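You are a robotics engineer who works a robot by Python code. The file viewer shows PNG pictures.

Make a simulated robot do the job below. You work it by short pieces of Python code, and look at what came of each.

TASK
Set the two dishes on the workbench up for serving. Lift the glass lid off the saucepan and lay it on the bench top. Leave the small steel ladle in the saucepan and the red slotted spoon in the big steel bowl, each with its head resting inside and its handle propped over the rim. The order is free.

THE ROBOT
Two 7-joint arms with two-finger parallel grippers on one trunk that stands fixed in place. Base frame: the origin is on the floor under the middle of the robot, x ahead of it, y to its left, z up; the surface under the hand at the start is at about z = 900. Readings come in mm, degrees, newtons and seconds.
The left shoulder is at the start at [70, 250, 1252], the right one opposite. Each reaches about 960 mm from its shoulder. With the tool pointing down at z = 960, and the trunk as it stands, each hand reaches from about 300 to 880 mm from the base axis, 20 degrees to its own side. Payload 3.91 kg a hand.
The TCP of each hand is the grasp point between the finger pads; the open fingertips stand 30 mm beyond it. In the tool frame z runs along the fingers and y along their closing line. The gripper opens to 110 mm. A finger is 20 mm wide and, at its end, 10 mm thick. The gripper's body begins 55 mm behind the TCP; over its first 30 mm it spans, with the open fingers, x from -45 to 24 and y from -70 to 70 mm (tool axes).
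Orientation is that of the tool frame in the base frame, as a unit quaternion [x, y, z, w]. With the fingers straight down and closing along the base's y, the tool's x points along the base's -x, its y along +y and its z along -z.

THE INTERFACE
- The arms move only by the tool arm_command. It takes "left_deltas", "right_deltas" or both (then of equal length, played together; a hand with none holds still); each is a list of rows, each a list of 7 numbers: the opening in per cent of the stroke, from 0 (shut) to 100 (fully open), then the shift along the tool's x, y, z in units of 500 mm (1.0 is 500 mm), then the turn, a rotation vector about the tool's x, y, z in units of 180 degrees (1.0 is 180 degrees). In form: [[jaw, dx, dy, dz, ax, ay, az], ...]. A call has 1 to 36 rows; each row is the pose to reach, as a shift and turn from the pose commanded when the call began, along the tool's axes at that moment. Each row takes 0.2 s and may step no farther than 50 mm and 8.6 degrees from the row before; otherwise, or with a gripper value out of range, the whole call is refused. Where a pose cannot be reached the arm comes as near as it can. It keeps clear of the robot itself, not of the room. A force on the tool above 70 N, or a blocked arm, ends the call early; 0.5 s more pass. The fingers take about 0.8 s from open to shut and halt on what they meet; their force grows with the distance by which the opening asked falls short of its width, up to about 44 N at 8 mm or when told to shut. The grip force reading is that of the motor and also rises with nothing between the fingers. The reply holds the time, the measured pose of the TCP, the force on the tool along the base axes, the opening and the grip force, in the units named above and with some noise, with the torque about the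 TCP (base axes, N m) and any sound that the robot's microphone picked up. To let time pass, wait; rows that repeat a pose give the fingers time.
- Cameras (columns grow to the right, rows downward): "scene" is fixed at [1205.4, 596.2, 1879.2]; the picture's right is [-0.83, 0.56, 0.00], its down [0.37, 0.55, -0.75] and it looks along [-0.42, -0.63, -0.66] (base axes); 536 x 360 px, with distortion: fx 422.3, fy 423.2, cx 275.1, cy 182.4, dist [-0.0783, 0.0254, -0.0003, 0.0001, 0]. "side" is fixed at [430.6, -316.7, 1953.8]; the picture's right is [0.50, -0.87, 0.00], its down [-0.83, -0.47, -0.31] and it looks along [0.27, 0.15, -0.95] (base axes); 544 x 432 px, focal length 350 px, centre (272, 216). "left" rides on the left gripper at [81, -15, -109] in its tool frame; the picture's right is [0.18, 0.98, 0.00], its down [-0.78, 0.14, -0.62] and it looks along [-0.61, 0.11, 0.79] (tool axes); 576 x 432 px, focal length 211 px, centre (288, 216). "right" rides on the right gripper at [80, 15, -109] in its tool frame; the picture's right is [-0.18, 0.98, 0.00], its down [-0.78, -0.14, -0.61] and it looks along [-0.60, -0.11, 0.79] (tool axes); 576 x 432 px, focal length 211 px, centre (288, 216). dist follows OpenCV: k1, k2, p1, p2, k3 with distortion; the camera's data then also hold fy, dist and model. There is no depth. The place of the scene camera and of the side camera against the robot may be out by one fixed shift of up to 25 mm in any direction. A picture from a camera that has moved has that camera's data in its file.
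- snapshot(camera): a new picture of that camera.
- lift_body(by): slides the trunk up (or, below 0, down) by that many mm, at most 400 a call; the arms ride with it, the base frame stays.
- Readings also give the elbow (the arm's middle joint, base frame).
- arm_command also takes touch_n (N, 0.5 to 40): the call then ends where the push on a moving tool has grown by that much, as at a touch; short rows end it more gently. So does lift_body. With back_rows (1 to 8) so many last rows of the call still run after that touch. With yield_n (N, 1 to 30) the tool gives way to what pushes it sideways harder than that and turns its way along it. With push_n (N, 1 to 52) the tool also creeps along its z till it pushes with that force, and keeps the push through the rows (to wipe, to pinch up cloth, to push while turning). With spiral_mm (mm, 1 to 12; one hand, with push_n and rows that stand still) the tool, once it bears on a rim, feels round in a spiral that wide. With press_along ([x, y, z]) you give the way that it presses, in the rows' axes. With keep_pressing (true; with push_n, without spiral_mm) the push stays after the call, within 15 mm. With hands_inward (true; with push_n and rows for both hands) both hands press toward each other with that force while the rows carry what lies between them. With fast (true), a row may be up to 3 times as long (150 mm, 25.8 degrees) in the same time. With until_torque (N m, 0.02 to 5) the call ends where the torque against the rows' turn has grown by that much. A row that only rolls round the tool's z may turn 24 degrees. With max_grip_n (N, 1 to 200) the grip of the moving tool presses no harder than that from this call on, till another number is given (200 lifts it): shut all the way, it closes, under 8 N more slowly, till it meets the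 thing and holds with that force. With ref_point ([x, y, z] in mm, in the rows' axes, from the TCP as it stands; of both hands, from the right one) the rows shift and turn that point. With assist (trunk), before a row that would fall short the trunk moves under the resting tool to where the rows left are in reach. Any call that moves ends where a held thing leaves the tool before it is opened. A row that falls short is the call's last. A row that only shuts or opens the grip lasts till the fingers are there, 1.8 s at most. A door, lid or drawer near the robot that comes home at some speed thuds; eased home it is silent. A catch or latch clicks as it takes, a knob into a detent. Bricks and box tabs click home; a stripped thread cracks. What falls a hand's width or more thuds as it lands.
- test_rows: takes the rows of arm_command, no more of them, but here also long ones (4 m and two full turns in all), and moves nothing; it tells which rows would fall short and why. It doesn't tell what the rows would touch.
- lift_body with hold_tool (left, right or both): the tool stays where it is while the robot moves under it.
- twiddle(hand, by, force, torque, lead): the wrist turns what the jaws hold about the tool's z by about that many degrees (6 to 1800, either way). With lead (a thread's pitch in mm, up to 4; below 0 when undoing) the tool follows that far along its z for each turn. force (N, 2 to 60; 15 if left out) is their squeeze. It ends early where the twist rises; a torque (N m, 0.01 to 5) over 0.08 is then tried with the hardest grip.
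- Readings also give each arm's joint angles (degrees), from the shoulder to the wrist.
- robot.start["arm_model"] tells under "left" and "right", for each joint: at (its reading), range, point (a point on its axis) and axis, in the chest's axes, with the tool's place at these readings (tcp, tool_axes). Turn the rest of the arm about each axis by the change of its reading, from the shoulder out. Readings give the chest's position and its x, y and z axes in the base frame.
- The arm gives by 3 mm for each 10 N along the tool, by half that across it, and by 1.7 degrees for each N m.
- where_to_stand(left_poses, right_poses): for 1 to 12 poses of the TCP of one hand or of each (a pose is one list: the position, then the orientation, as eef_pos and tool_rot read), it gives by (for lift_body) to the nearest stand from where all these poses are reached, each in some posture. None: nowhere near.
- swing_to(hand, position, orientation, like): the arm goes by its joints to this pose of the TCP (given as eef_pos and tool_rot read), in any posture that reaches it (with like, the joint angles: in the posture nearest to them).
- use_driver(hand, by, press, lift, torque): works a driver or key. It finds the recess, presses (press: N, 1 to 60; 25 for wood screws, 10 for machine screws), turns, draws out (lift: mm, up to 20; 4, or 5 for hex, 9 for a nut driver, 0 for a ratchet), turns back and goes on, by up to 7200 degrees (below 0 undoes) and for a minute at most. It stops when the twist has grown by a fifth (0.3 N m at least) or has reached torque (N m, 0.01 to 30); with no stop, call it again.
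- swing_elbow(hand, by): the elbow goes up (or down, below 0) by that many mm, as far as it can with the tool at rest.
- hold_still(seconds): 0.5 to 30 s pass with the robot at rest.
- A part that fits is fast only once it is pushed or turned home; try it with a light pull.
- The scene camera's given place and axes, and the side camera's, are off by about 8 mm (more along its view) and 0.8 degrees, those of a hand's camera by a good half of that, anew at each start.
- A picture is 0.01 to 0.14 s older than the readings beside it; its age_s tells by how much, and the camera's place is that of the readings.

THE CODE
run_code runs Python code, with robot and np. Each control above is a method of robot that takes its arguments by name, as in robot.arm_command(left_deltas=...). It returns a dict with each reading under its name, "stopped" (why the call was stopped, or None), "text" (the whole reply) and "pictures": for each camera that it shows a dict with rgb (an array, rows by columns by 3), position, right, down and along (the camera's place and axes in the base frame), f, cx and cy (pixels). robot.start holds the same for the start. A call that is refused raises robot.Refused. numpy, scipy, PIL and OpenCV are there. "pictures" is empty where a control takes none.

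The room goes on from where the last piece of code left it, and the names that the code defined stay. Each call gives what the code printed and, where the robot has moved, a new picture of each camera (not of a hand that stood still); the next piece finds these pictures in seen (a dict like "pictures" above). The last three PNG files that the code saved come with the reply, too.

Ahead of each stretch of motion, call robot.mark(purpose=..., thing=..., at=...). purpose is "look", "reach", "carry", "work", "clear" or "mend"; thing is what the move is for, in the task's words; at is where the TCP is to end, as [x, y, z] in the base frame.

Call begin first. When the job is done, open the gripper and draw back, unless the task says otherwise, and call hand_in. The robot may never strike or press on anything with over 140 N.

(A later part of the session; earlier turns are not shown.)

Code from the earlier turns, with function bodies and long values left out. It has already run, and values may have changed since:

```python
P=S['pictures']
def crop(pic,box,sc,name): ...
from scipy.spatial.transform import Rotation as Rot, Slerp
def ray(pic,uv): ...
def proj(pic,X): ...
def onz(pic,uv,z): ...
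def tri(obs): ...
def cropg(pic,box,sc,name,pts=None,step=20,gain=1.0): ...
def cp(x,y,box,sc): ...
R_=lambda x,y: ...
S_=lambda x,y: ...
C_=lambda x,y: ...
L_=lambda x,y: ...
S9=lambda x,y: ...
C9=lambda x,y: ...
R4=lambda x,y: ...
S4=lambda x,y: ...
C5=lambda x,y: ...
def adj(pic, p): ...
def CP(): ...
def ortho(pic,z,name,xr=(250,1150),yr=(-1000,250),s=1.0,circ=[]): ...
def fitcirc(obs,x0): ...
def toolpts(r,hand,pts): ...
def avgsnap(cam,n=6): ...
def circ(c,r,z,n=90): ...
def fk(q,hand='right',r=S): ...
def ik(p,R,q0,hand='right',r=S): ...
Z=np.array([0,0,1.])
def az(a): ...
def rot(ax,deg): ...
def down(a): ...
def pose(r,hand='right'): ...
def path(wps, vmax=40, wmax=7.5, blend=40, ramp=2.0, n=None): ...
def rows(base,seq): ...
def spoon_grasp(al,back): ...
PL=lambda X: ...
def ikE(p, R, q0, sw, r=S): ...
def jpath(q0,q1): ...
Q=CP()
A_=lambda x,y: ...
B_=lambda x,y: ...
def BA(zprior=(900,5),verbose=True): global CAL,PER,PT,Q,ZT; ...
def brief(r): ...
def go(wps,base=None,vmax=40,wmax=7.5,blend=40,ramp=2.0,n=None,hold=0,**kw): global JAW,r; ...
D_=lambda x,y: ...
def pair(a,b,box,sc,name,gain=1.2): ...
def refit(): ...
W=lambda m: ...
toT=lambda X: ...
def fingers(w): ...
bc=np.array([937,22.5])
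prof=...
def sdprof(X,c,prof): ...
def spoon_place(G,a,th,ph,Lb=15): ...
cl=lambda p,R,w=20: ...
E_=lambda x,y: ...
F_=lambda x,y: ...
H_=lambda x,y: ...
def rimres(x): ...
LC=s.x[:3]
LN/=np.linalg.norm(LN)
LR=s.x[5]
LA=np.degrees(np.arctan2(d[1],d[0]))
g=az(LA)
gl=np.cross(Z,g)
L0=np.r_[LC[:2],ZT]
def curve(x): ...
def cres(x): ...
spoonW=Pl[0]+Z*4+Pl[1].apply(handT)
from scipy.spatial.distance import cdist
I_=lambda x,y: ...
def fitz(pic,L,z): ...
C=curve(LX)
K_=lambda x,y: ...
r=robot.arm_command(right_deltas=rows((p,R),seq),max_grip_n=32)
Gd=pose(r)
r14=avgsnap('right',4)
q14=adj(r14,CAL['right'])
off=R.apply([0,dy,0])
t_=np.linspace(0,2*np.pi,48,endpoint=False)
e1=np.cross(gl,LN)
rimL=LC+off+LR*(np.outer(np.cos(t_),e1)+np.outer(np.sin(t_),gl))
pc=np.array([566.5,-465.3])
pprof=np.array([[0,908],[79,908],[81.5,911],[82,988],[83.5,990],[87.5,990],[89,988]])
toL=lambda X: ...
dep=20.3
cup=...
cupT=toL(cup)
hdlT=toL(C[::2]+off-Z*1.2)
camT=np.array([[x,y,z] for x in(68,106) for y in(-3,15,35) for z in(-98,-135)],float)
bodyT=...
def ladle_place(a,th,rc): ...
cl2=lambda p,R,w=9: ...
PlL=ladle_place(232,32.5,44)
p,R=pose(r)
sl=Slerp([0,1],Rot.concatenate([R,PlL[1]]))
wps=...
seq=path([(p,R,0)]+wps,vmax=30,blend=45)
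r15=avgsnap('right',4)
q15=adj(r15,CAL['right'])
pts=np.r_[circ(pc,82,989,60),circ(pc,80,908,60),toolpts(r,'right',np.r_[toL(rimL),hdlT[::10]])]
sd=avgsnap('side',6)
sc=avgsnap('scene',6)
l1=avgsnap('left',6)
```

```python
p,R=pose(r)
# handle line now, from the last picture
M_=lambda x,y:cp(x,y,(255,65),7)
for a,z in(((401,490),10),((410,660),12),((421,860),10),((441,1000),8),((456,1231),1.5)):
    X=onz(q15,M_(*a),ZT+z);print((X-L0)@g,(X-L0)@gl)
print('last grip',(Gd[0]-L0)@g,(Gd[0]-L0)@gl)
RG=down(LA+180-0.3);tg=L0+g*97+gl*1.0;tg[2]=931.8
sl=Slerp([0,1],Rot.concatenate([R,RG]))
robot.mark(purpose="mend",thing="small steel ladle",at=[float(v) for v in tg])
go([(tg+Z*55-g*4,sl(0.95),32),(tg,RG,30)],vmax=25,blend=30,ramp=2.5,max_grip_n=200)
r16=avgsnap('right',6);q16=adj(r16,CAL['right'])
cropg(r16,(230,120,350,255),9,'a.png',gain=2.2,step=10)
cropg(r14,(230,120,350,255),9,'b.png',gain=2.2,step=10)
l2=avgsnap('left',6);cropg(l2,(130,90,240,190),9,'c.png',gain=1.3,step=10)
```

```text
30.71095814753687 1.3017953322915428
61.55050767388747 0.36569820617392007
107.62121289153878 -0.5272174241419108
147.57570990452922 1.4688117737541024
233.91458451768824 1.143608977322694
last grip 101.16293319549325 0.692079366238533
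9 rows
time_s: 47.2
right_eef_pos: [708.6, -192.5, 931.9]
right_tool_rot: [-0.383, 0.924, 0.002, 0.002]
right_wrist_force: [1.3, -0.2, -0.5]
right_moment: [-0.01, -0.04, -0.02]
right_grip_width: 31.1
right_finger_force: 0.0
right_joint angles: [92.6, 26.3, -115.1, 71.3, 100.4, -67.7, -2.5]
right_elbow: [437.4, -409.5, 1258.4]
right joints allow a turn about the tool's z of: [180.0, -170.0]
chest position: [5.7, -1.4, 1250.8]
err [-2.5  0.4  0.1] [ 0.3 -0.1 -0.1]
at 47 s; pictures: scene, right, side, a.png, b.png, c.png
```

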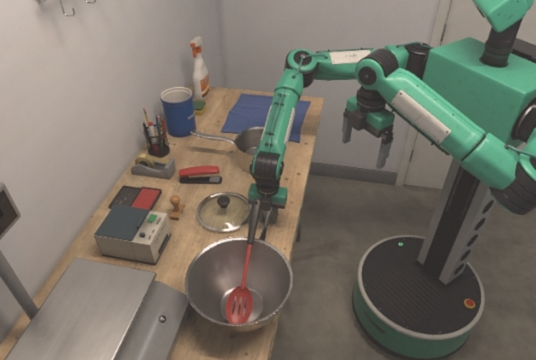

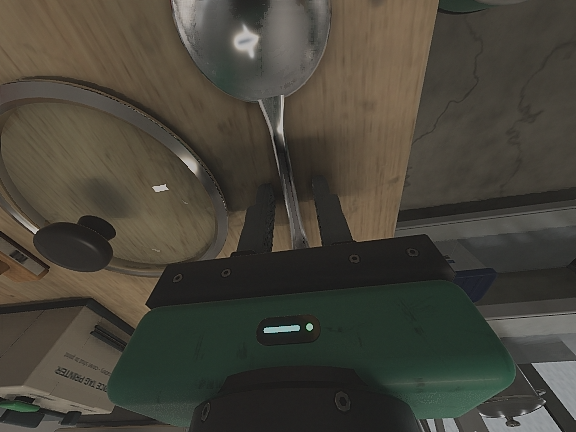

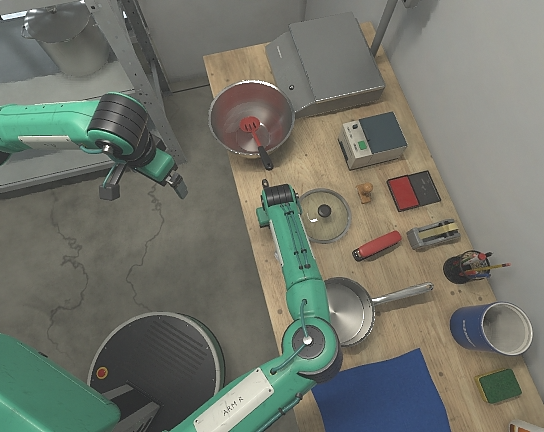

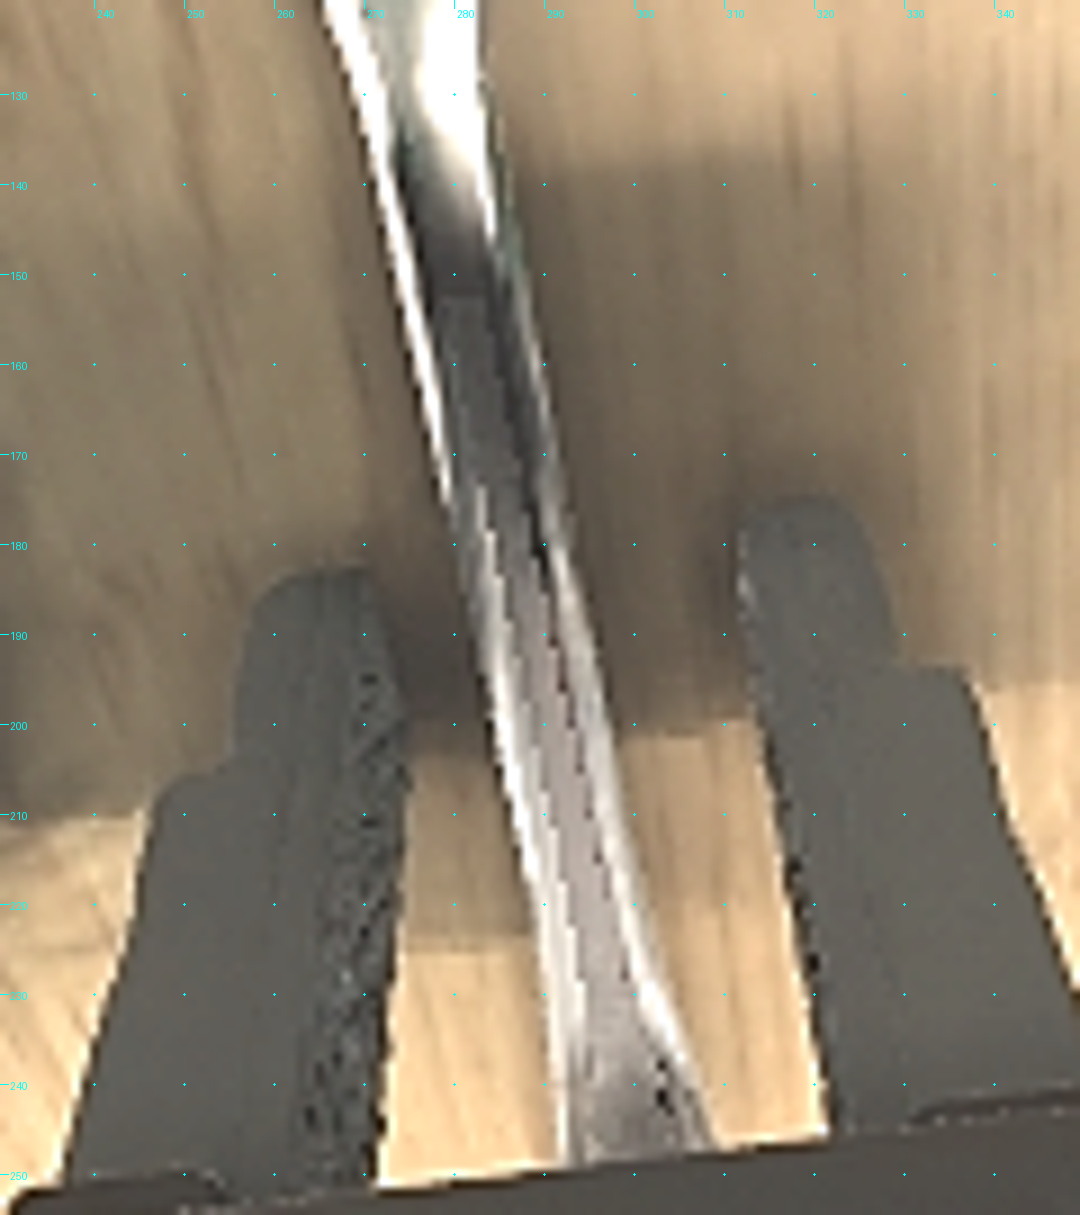

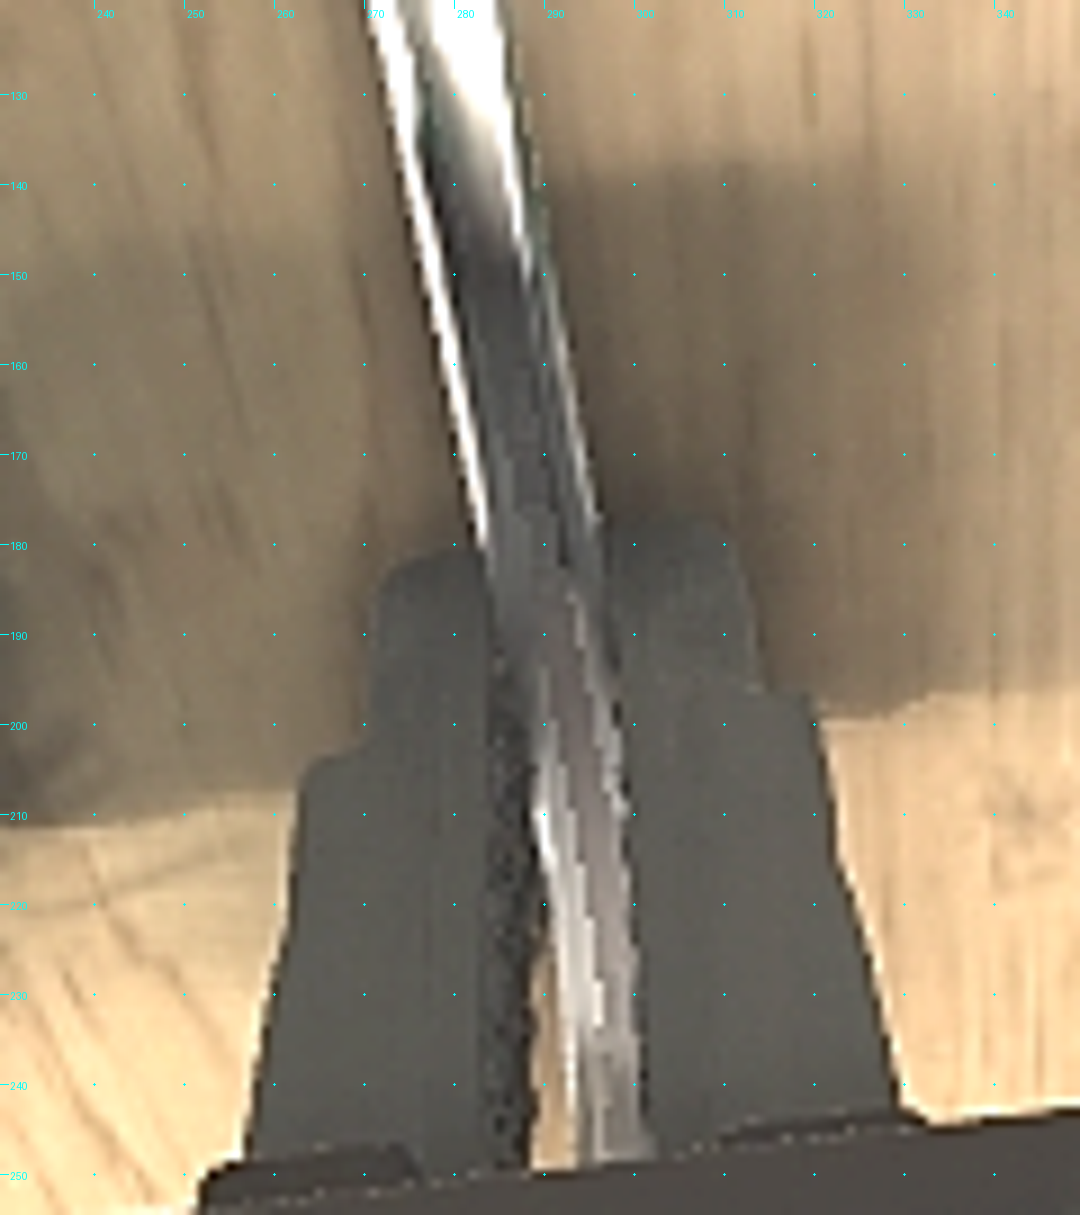

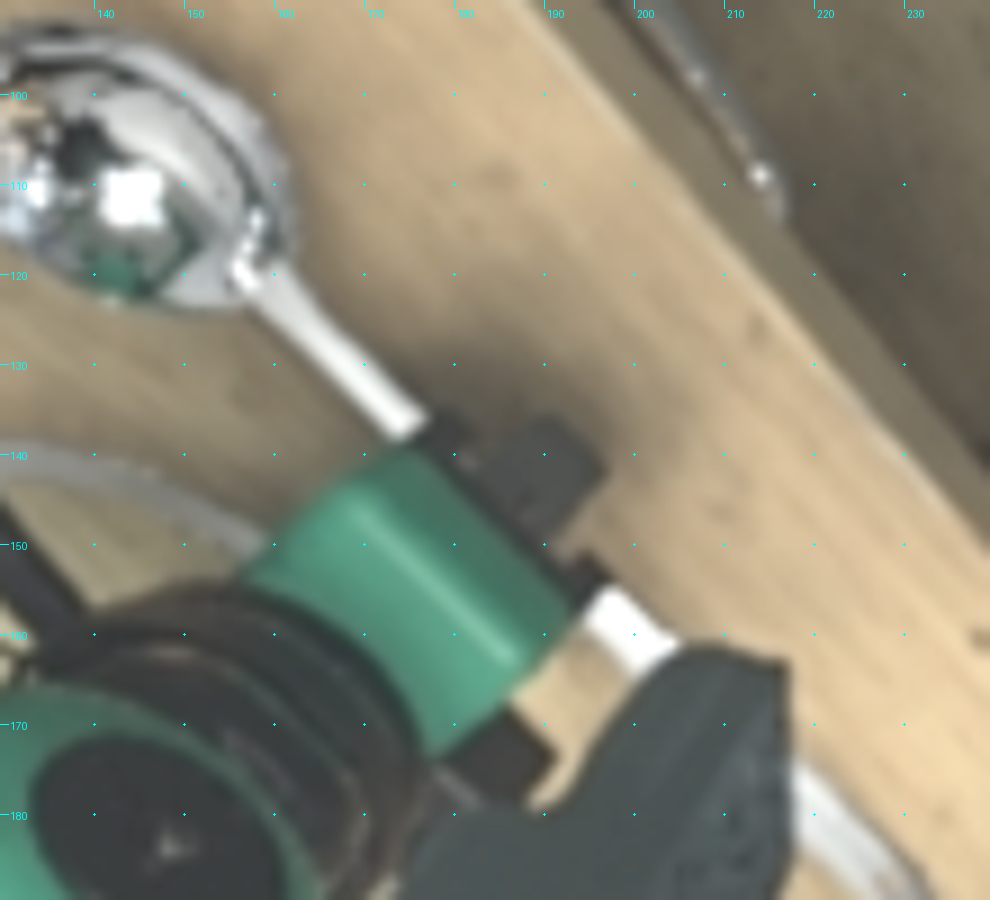

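```python
p,R=pose(r);N_=lambda x,y:cp(x,y,(230,120),9)
A,B=[R.inv().apply(onz(q16,N_(*x),ZT+10)-p) for x in((484,700),(612,680))];print(A,B);dy=(A+B)[1]/2
tg=p+R.apply([0,dy,0.7])
robot.mark(purpose="mend",thing="small steel ladle",at=[float(v) for v in tg+Z*20])
r=robot.arm_command(right_deltas=rows((p,R),[(tg,R,24),(tg,R,0),(tg,R,0),(tg+Z*3,R,0),(tg+Z*10,R,0),(tg+Z*17,R,0),(tg+Z*20,R,0)]));JAW=0;brief(r)
Gd2=(tg,R)
r17=avgsnap('right',4);pair(r16,r17,(160,0,350,260),4,'a.png',gain=1.8)
```

```text
[-2.9 -8.3 22.5] [-2.8  2.8 22.5]
time_s: 49.5
right_eef_pos: [713.3, -193.0, 952.9]
right_tool_rot: [-0.382, 0.924, 0.003, 0.002]
right_wrist_force: [-0.6, 0.9, -1.5]
right_moment: [-0.01, 0.0, 0.0]
right_grip_width: 8.5
right_finger_force: 44.0
right_joint angles: [94.7, 26.3, -115.6, 71.3, 102.2, -68.9, -3.2]
right_elbow: [437.0, -409.9, 1271.8]
right joints allow a turn about the tool's z of: [180.0, -160.0]
chest position: [5.9, -1.4, 1250.9]
at 50 s; pictures: scene, right, side, a.png
```

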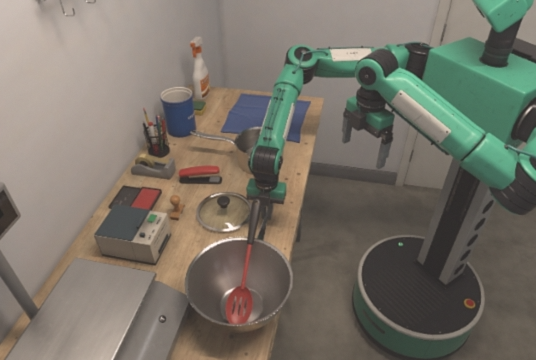

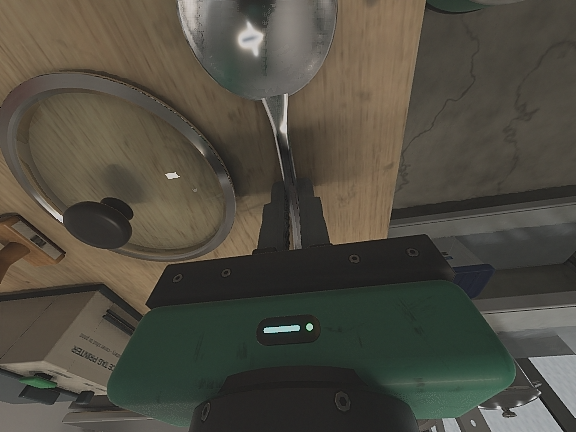

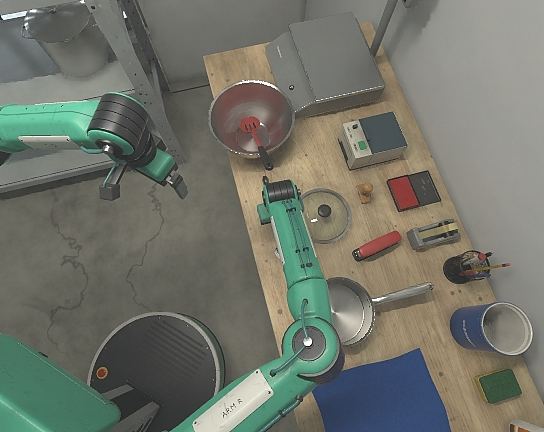

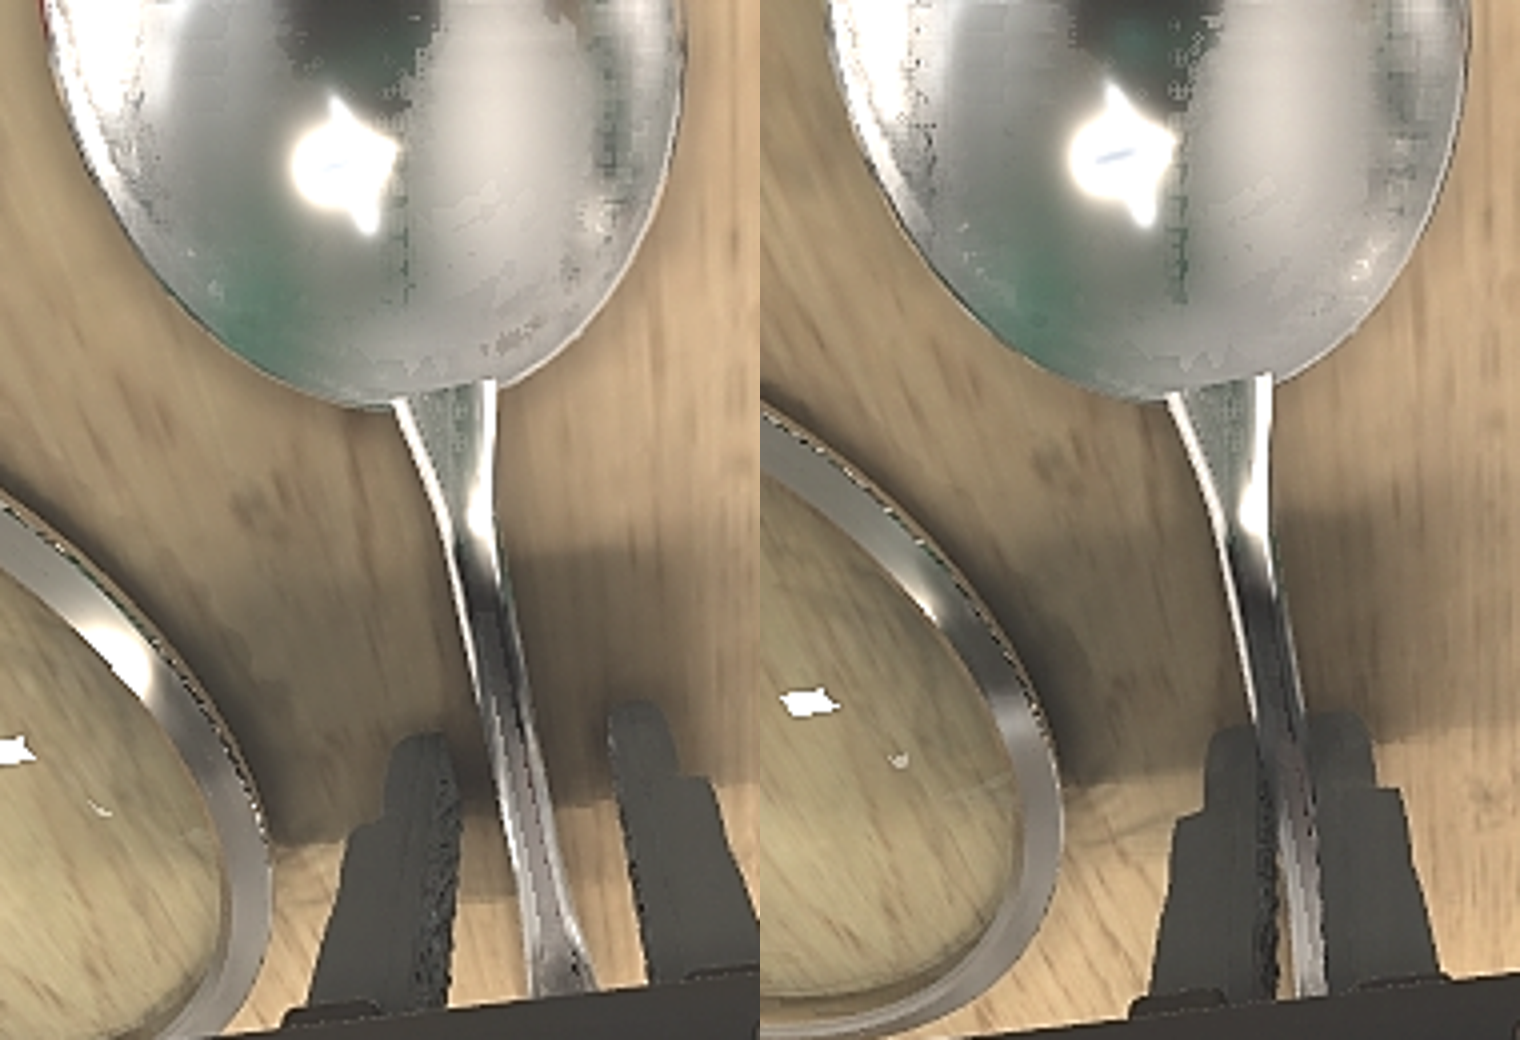

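```python
p,R=pose(r);q17=adj(r17,CAL['right'])
n_new=R.inv().apply(onz(q17,cp(1221-760,386,(160,0),4),p[2]-21.8)-p)
n_old=Gd[1].inv().apply(onz(q14,cp(411,347,(170,0),4),Gd[0][2]-21.8)-Gd[0]);print(n_old,n_new)
dx=np.array([n_new[0]-n_old[0],0,0]);cC=toL(LC+off);dx[1]=n_new[1]-cC[1]
cupT=cupT+dx;hdlT=hdlT+dx;hdlT[:,1]=0;cC=cC+dx;rimT=toL(rimL)+dx
def ladle_place(a,th,rc):
    R=rot(Z,a-(LA+180))*rot(gl,-th)*Gd[1];c=R.apply(cC)
    p=np.r_[pc,0]+az(a)*rc-c;p[2]=908-R.apply(cupT)[:,2].min();return p,R
PlL=ladle_place(232,32.3,44);print(PlL[0],cl2(*PlL,30))
sl=Slerp([0,1],Rot.concatenate([R,PlL[1]]))
wps=[(p+Z*35-g*8,R,0),(p+Z*122+[-45,-95,0],sl(0.15),0),(PlL[0]+Z*100-az(232)*42,sl(0.55),0),(PlL[0]+Z*50-az(232)*20,sl(0.92),0),(PlL[0]+Z*14-az(232)*7,PlL[1],0)]
seq=path([(p,R,0)]+wps,vmax=25,blend=45,ramp=4)
print(np.min([cl2(a,b)+[cdist(a+b.apply(np.r_[hdlT,bodyT]),spoonW).min()] for a,b,_ in seq],0))
robot.mark(purpose="carry",thing="small steel ladle",at=[float(v) for v in PlL[0]])
go(wps,vmax=25,blend=45,ramp=4)
def lookL():
    global r18,q18,sc,sd
    r18=avgsnap('right',4);q18=adj(r18,CAL['right'])
    pts=np.r_[circ(pc,82,989,60),circ(pc,80,908,60),toolpts(r,'right',np.r_[rimT,hdlT[::10]])];pts=pts[(pts-q18['position'])@q18['along']>10]
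    cropg(r18,(60,0,510,270),3,'a.png',gain=1.6,pts=proj(q18,pts))
    sc=avgsnap('scene',4);cropg(sc,(205,90,305,190),9,'b.png',pts=proj(Q['scene'],toolpts(r,'right',hdlT[::10])),gain=1.3)
    sd=avgsnap('side',4);cropg(sd,(280,230,400,360),7,'c.png',pts=proj(Q['side'],toolpts(r,'right',hdlT[::10])))
    print(cl2(*pose(r)))
lookL()
```

```text
[70.8  1.8 22. ] [67.9  1.9 21.4]
[ 588.6 -439.4  989.4] [0.0, 0.9, 17.6, 33.0, 38.0]
[11.3  9.3 12.6 42.1 51.2 53.9]
20 rows
time_s: 54.4
right_eef_pos: [593.3, -434.5, 1004.2]
right_tool_rot: [-0.425, 0.863, 0.119, 0.247]
right_wrist_force: [-0.2, 0.5, 0.2]
right_moment: [-0.01, 0.01, 0.02]
right_grip_width: 8.5
right_finger_force: 44.1
right_joint angles: [96.3, 75.5, -109.8, 98.5, 109.0, -49.3, -38.9]
right_elbow: [189.3, -632.0, 1260.4]
right joints allow a turn about the tool's z of: [220.0, -130.0]
chest position: [5.9, -2.1, 1252.1]
err [ 0.4 -0.7  0.8] [-0.3  0.1  0.2]
[10.7, 10.0, 14.7, 43.8, 52.0]
at 54 s; pictures: scene, right, side, a.png, b.png, c.png
```

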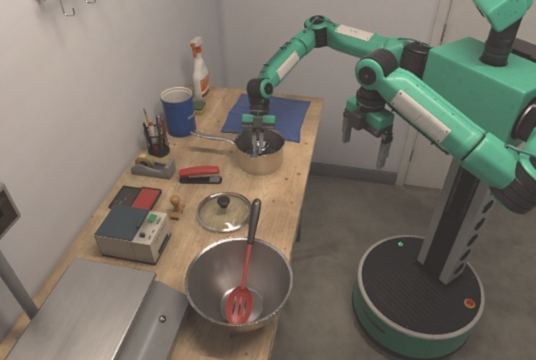

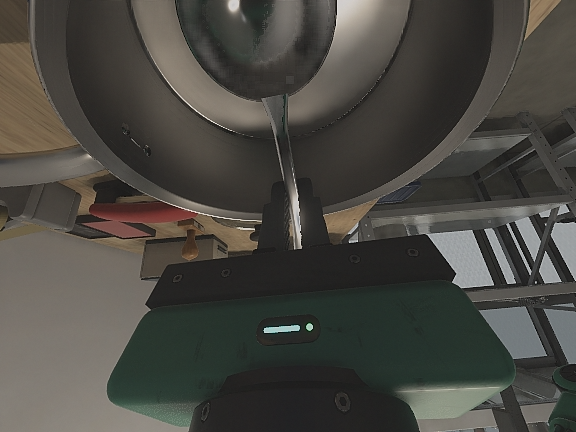

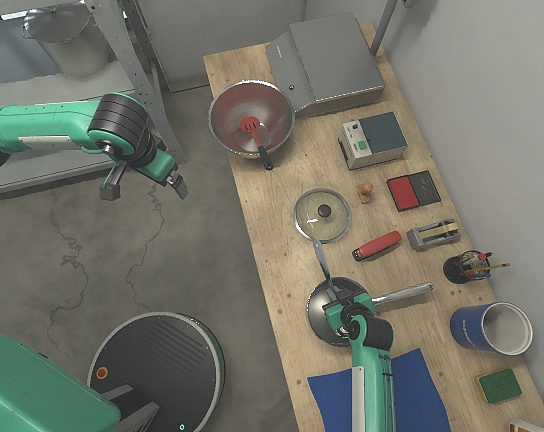

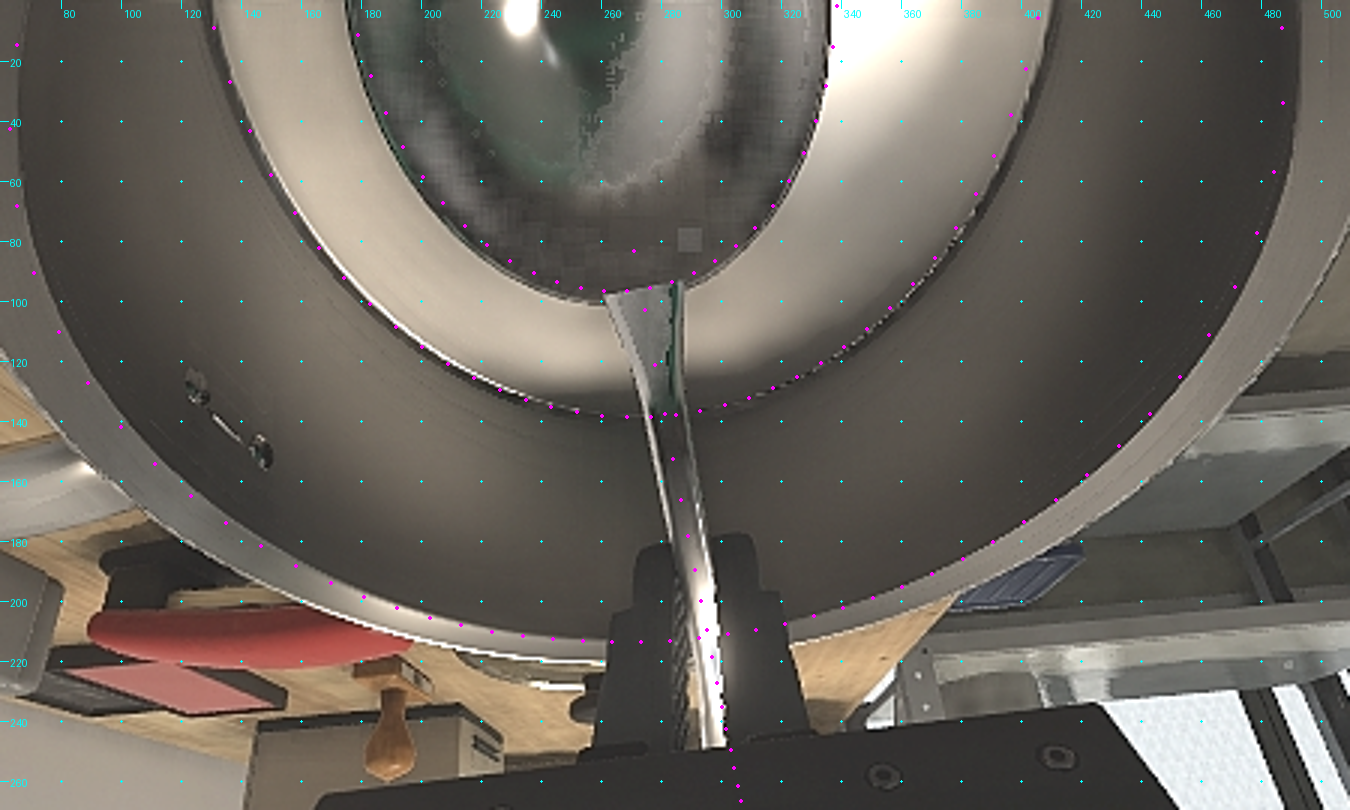

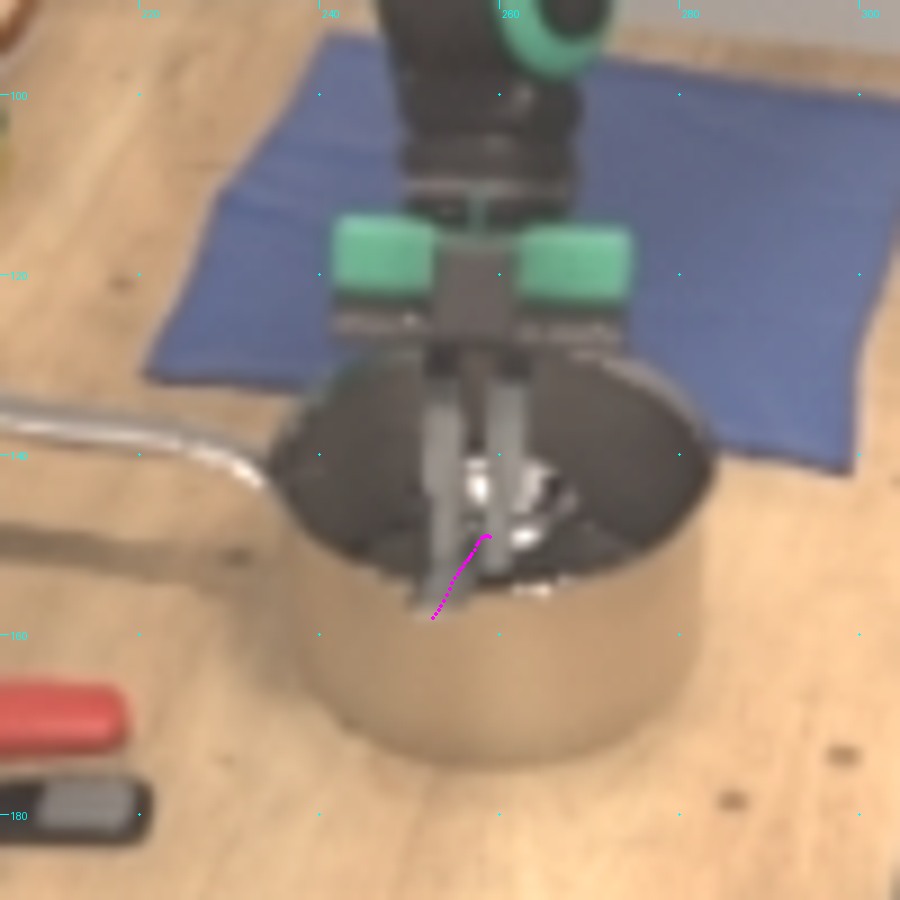

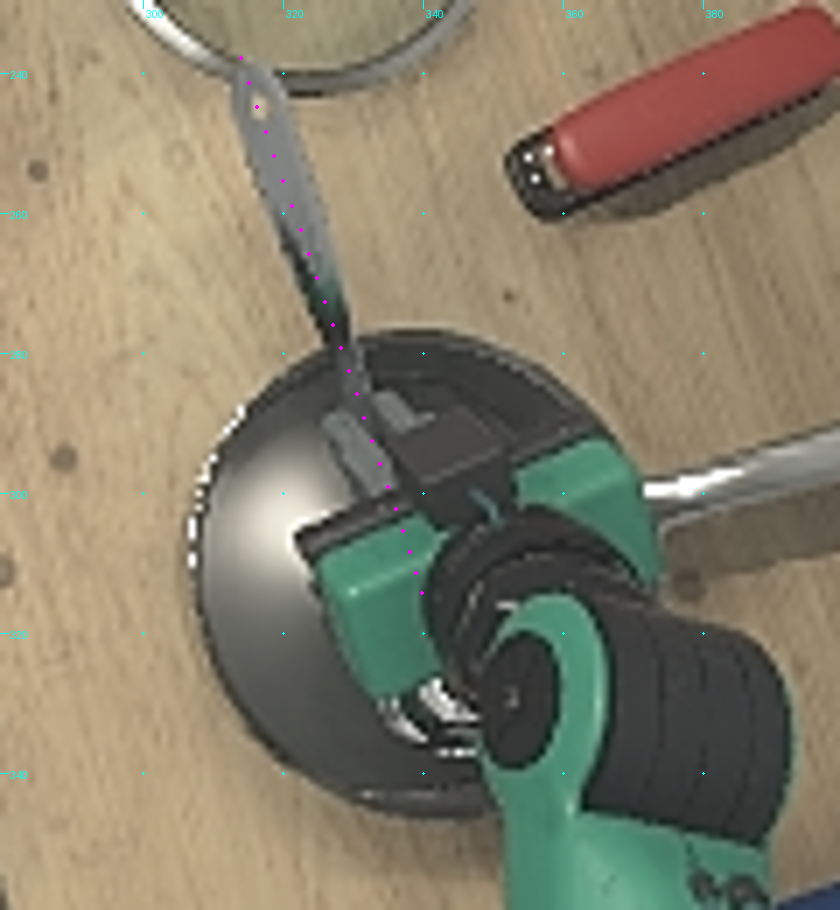

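```python
robot.mark(purpose="carry",thing="small steel ladle",at=[float(v) for v in PlL[0]])
go([(PlL[0]+Z*2,PlL[1],0),(PlL[0]-Z*6,PlL[1],0)],vmax=2.2,ramp=0.01,blend=3,touch_n=2)
lookL()
```

```text
11 rows
time_s: 56.9
right_eef_pos: [588.2, -438.9, 990.7]
right_tool_rot: [-0.424, 0.862, 0.12, 0.251]
right_wrist_force: [0.6, 0.2, -0.9]
right_moment: [0.01, -0.02, -0.03]
right_grip_width: 8.5
right_finger_force: 44.2
right_joint angles: [94.3, 76.1, -109.7, 98.4, 109.6, -47.5, -40.6]
right_elbow: [183.6, -634.6, 1254.6]
right joints allow a turn about the tool's z of: [220.0, -130.0]
chest position: [5.9, -2.1, 1252.1]
stopped in row 10 (right hand): the force on the tool changed by as much as was asked; the commanded pose now lies on the row's line, as far along as the tool got
err [-0.4  0.5  7.3] [ 0.  -0.2  0.1]
[1.1, 2.1, 21.2, 33.8, 39.5]
at 57 s; pictures: scene, right, side, a.png, b.png, c.png
```

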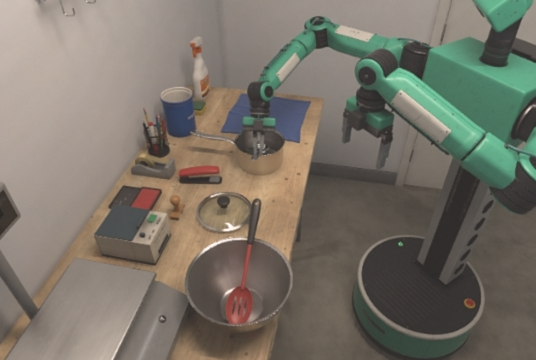

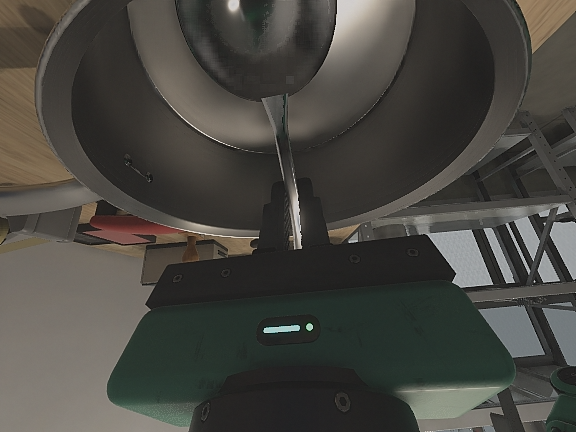

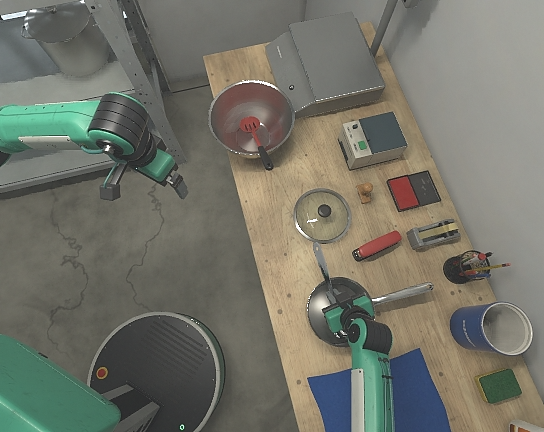

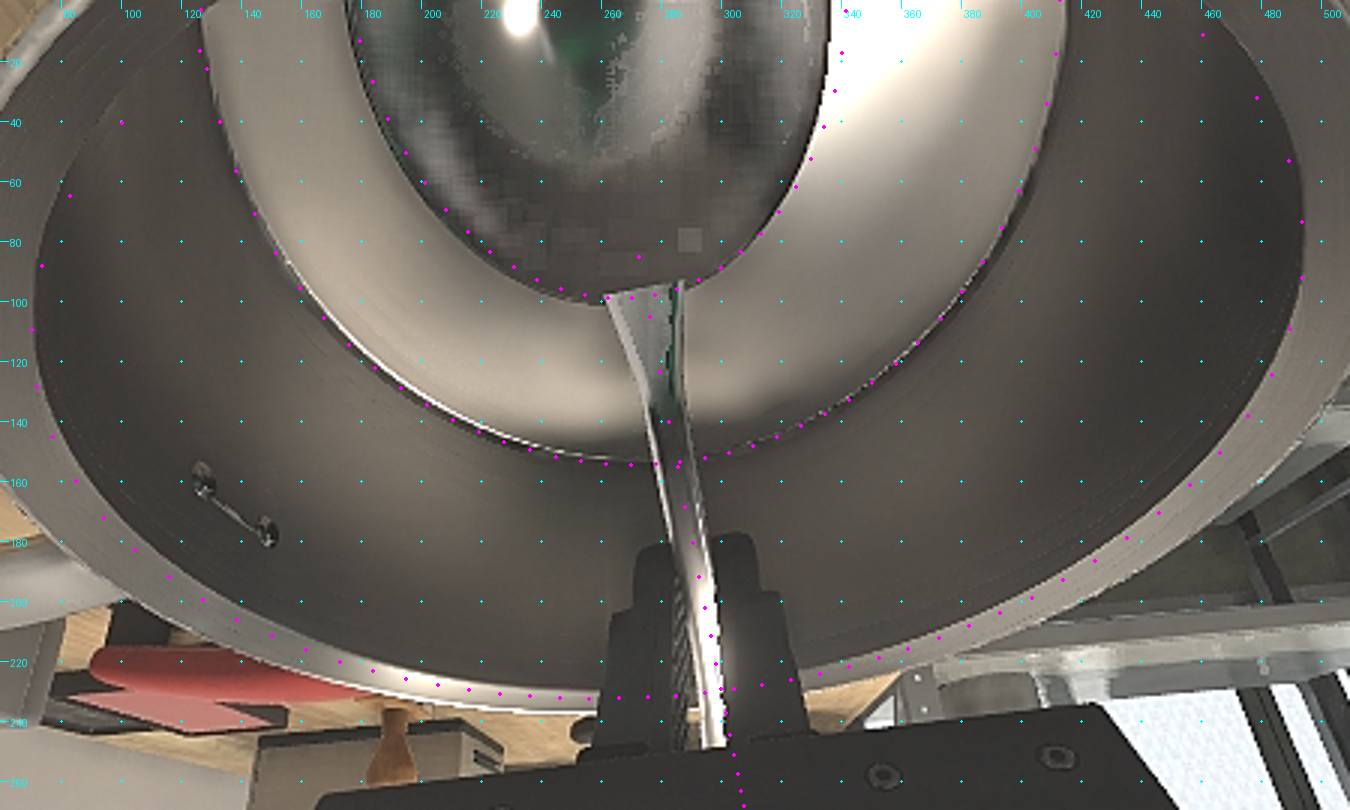

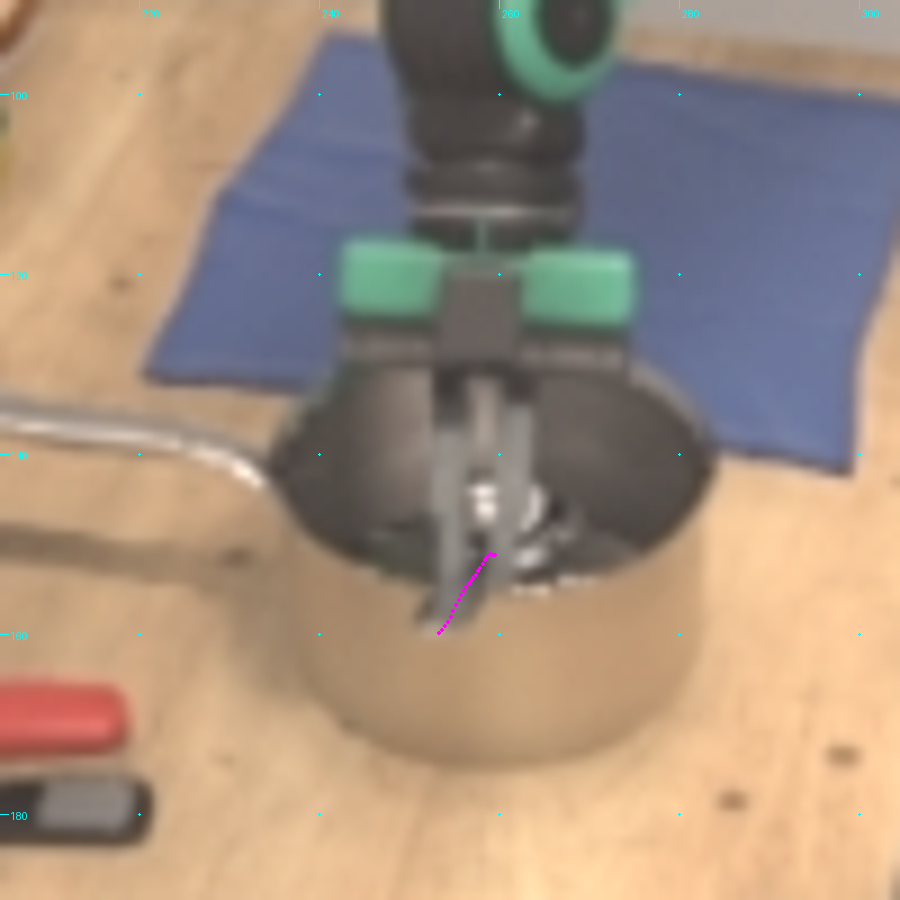

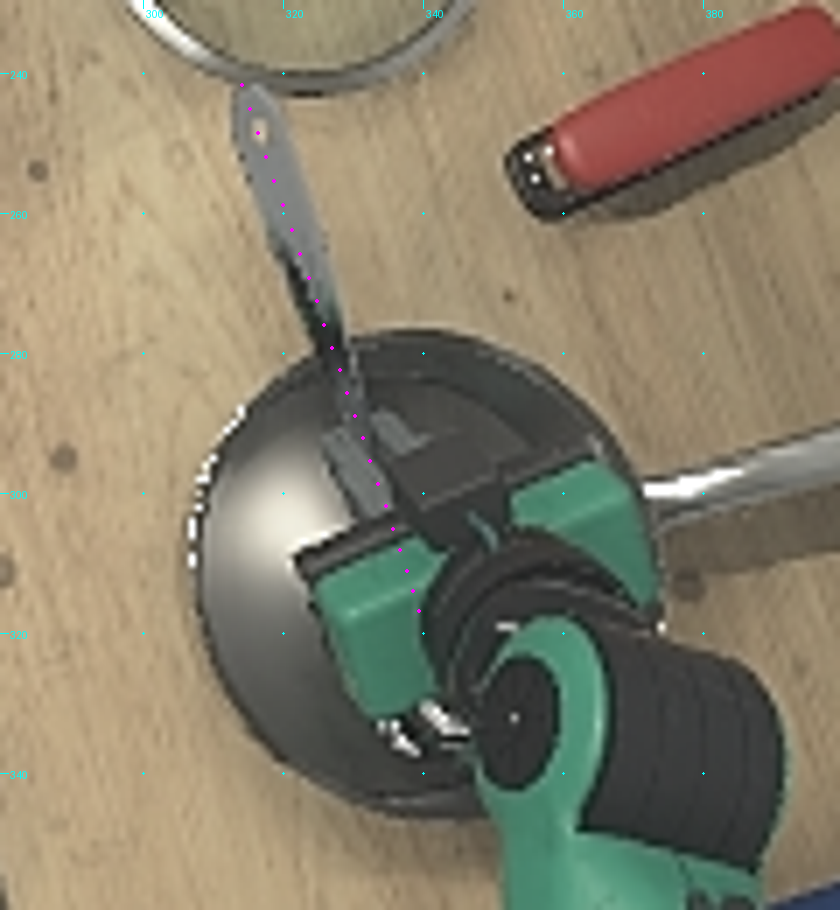

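```python
p,R=pose(r);fin=np.array([500,-500,1190.]);Rf=Slerp([0,1],Rot.concatenate([R,down(232)]))(0.8)
seq=[(p,R,26),(p,R,26)]+path([(p,R,26),(p+R.apply([0,0,-45]),R,36),(fin,Rf,110)],vmax=35,blend=30,ramp=3)
print(np.min([cl2(a,b,j)[2:] for a,b,j in seq],0))
t=robot.test_rows(right_deltas=rows((p,R),seq))['text'];print(t);assert t.startswith('every')
robot.mark(purpose="clear",thing="small steel ladle",at=[float(v) for v in fin])
r=robot.arm_command(right_deltas=rows((p,R),seq));JAW=110;brief(r)
r19=avgsnap('right',4);cropg(r19,(160,40,460,260),4,'a.png',gain=1.6)
sc=avgsnap('scene',4);sd=avgsnap('side',4)
pair(P['scene'],sc,(90,80,330,345),3,'b.png');pair(P['side'],sd,(195,65,470,385),3,'c.png')
```

```text
[18.5 33.8 39.5]
every row is in reach
time_s: 60.0
right_eef_pos: [500.2, -500.7, 1190.3]
right_tool_rot: [-0.436, 0.898, 0.025, 0.049]
right_wrist_force: [0.8, -0.3, -0.1]
right_moment: [0.03, 0.0, -0.02]
right_grip_width: 107.6
right_finger_force: 0.2
right_joint angles: [115.9, 80.6, -99.3, 103.8, 100.9, -98.9, -27.2]
right_elbow: [150.9, -643.3, 1284.1]
right joints allow a turn about the tool's z of: [200.0, -140.0]
chest position: [5.6, -2.2, 1252.0]
at 60 s; pictures: scene, right, side, a.png, b.png, c.png
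```

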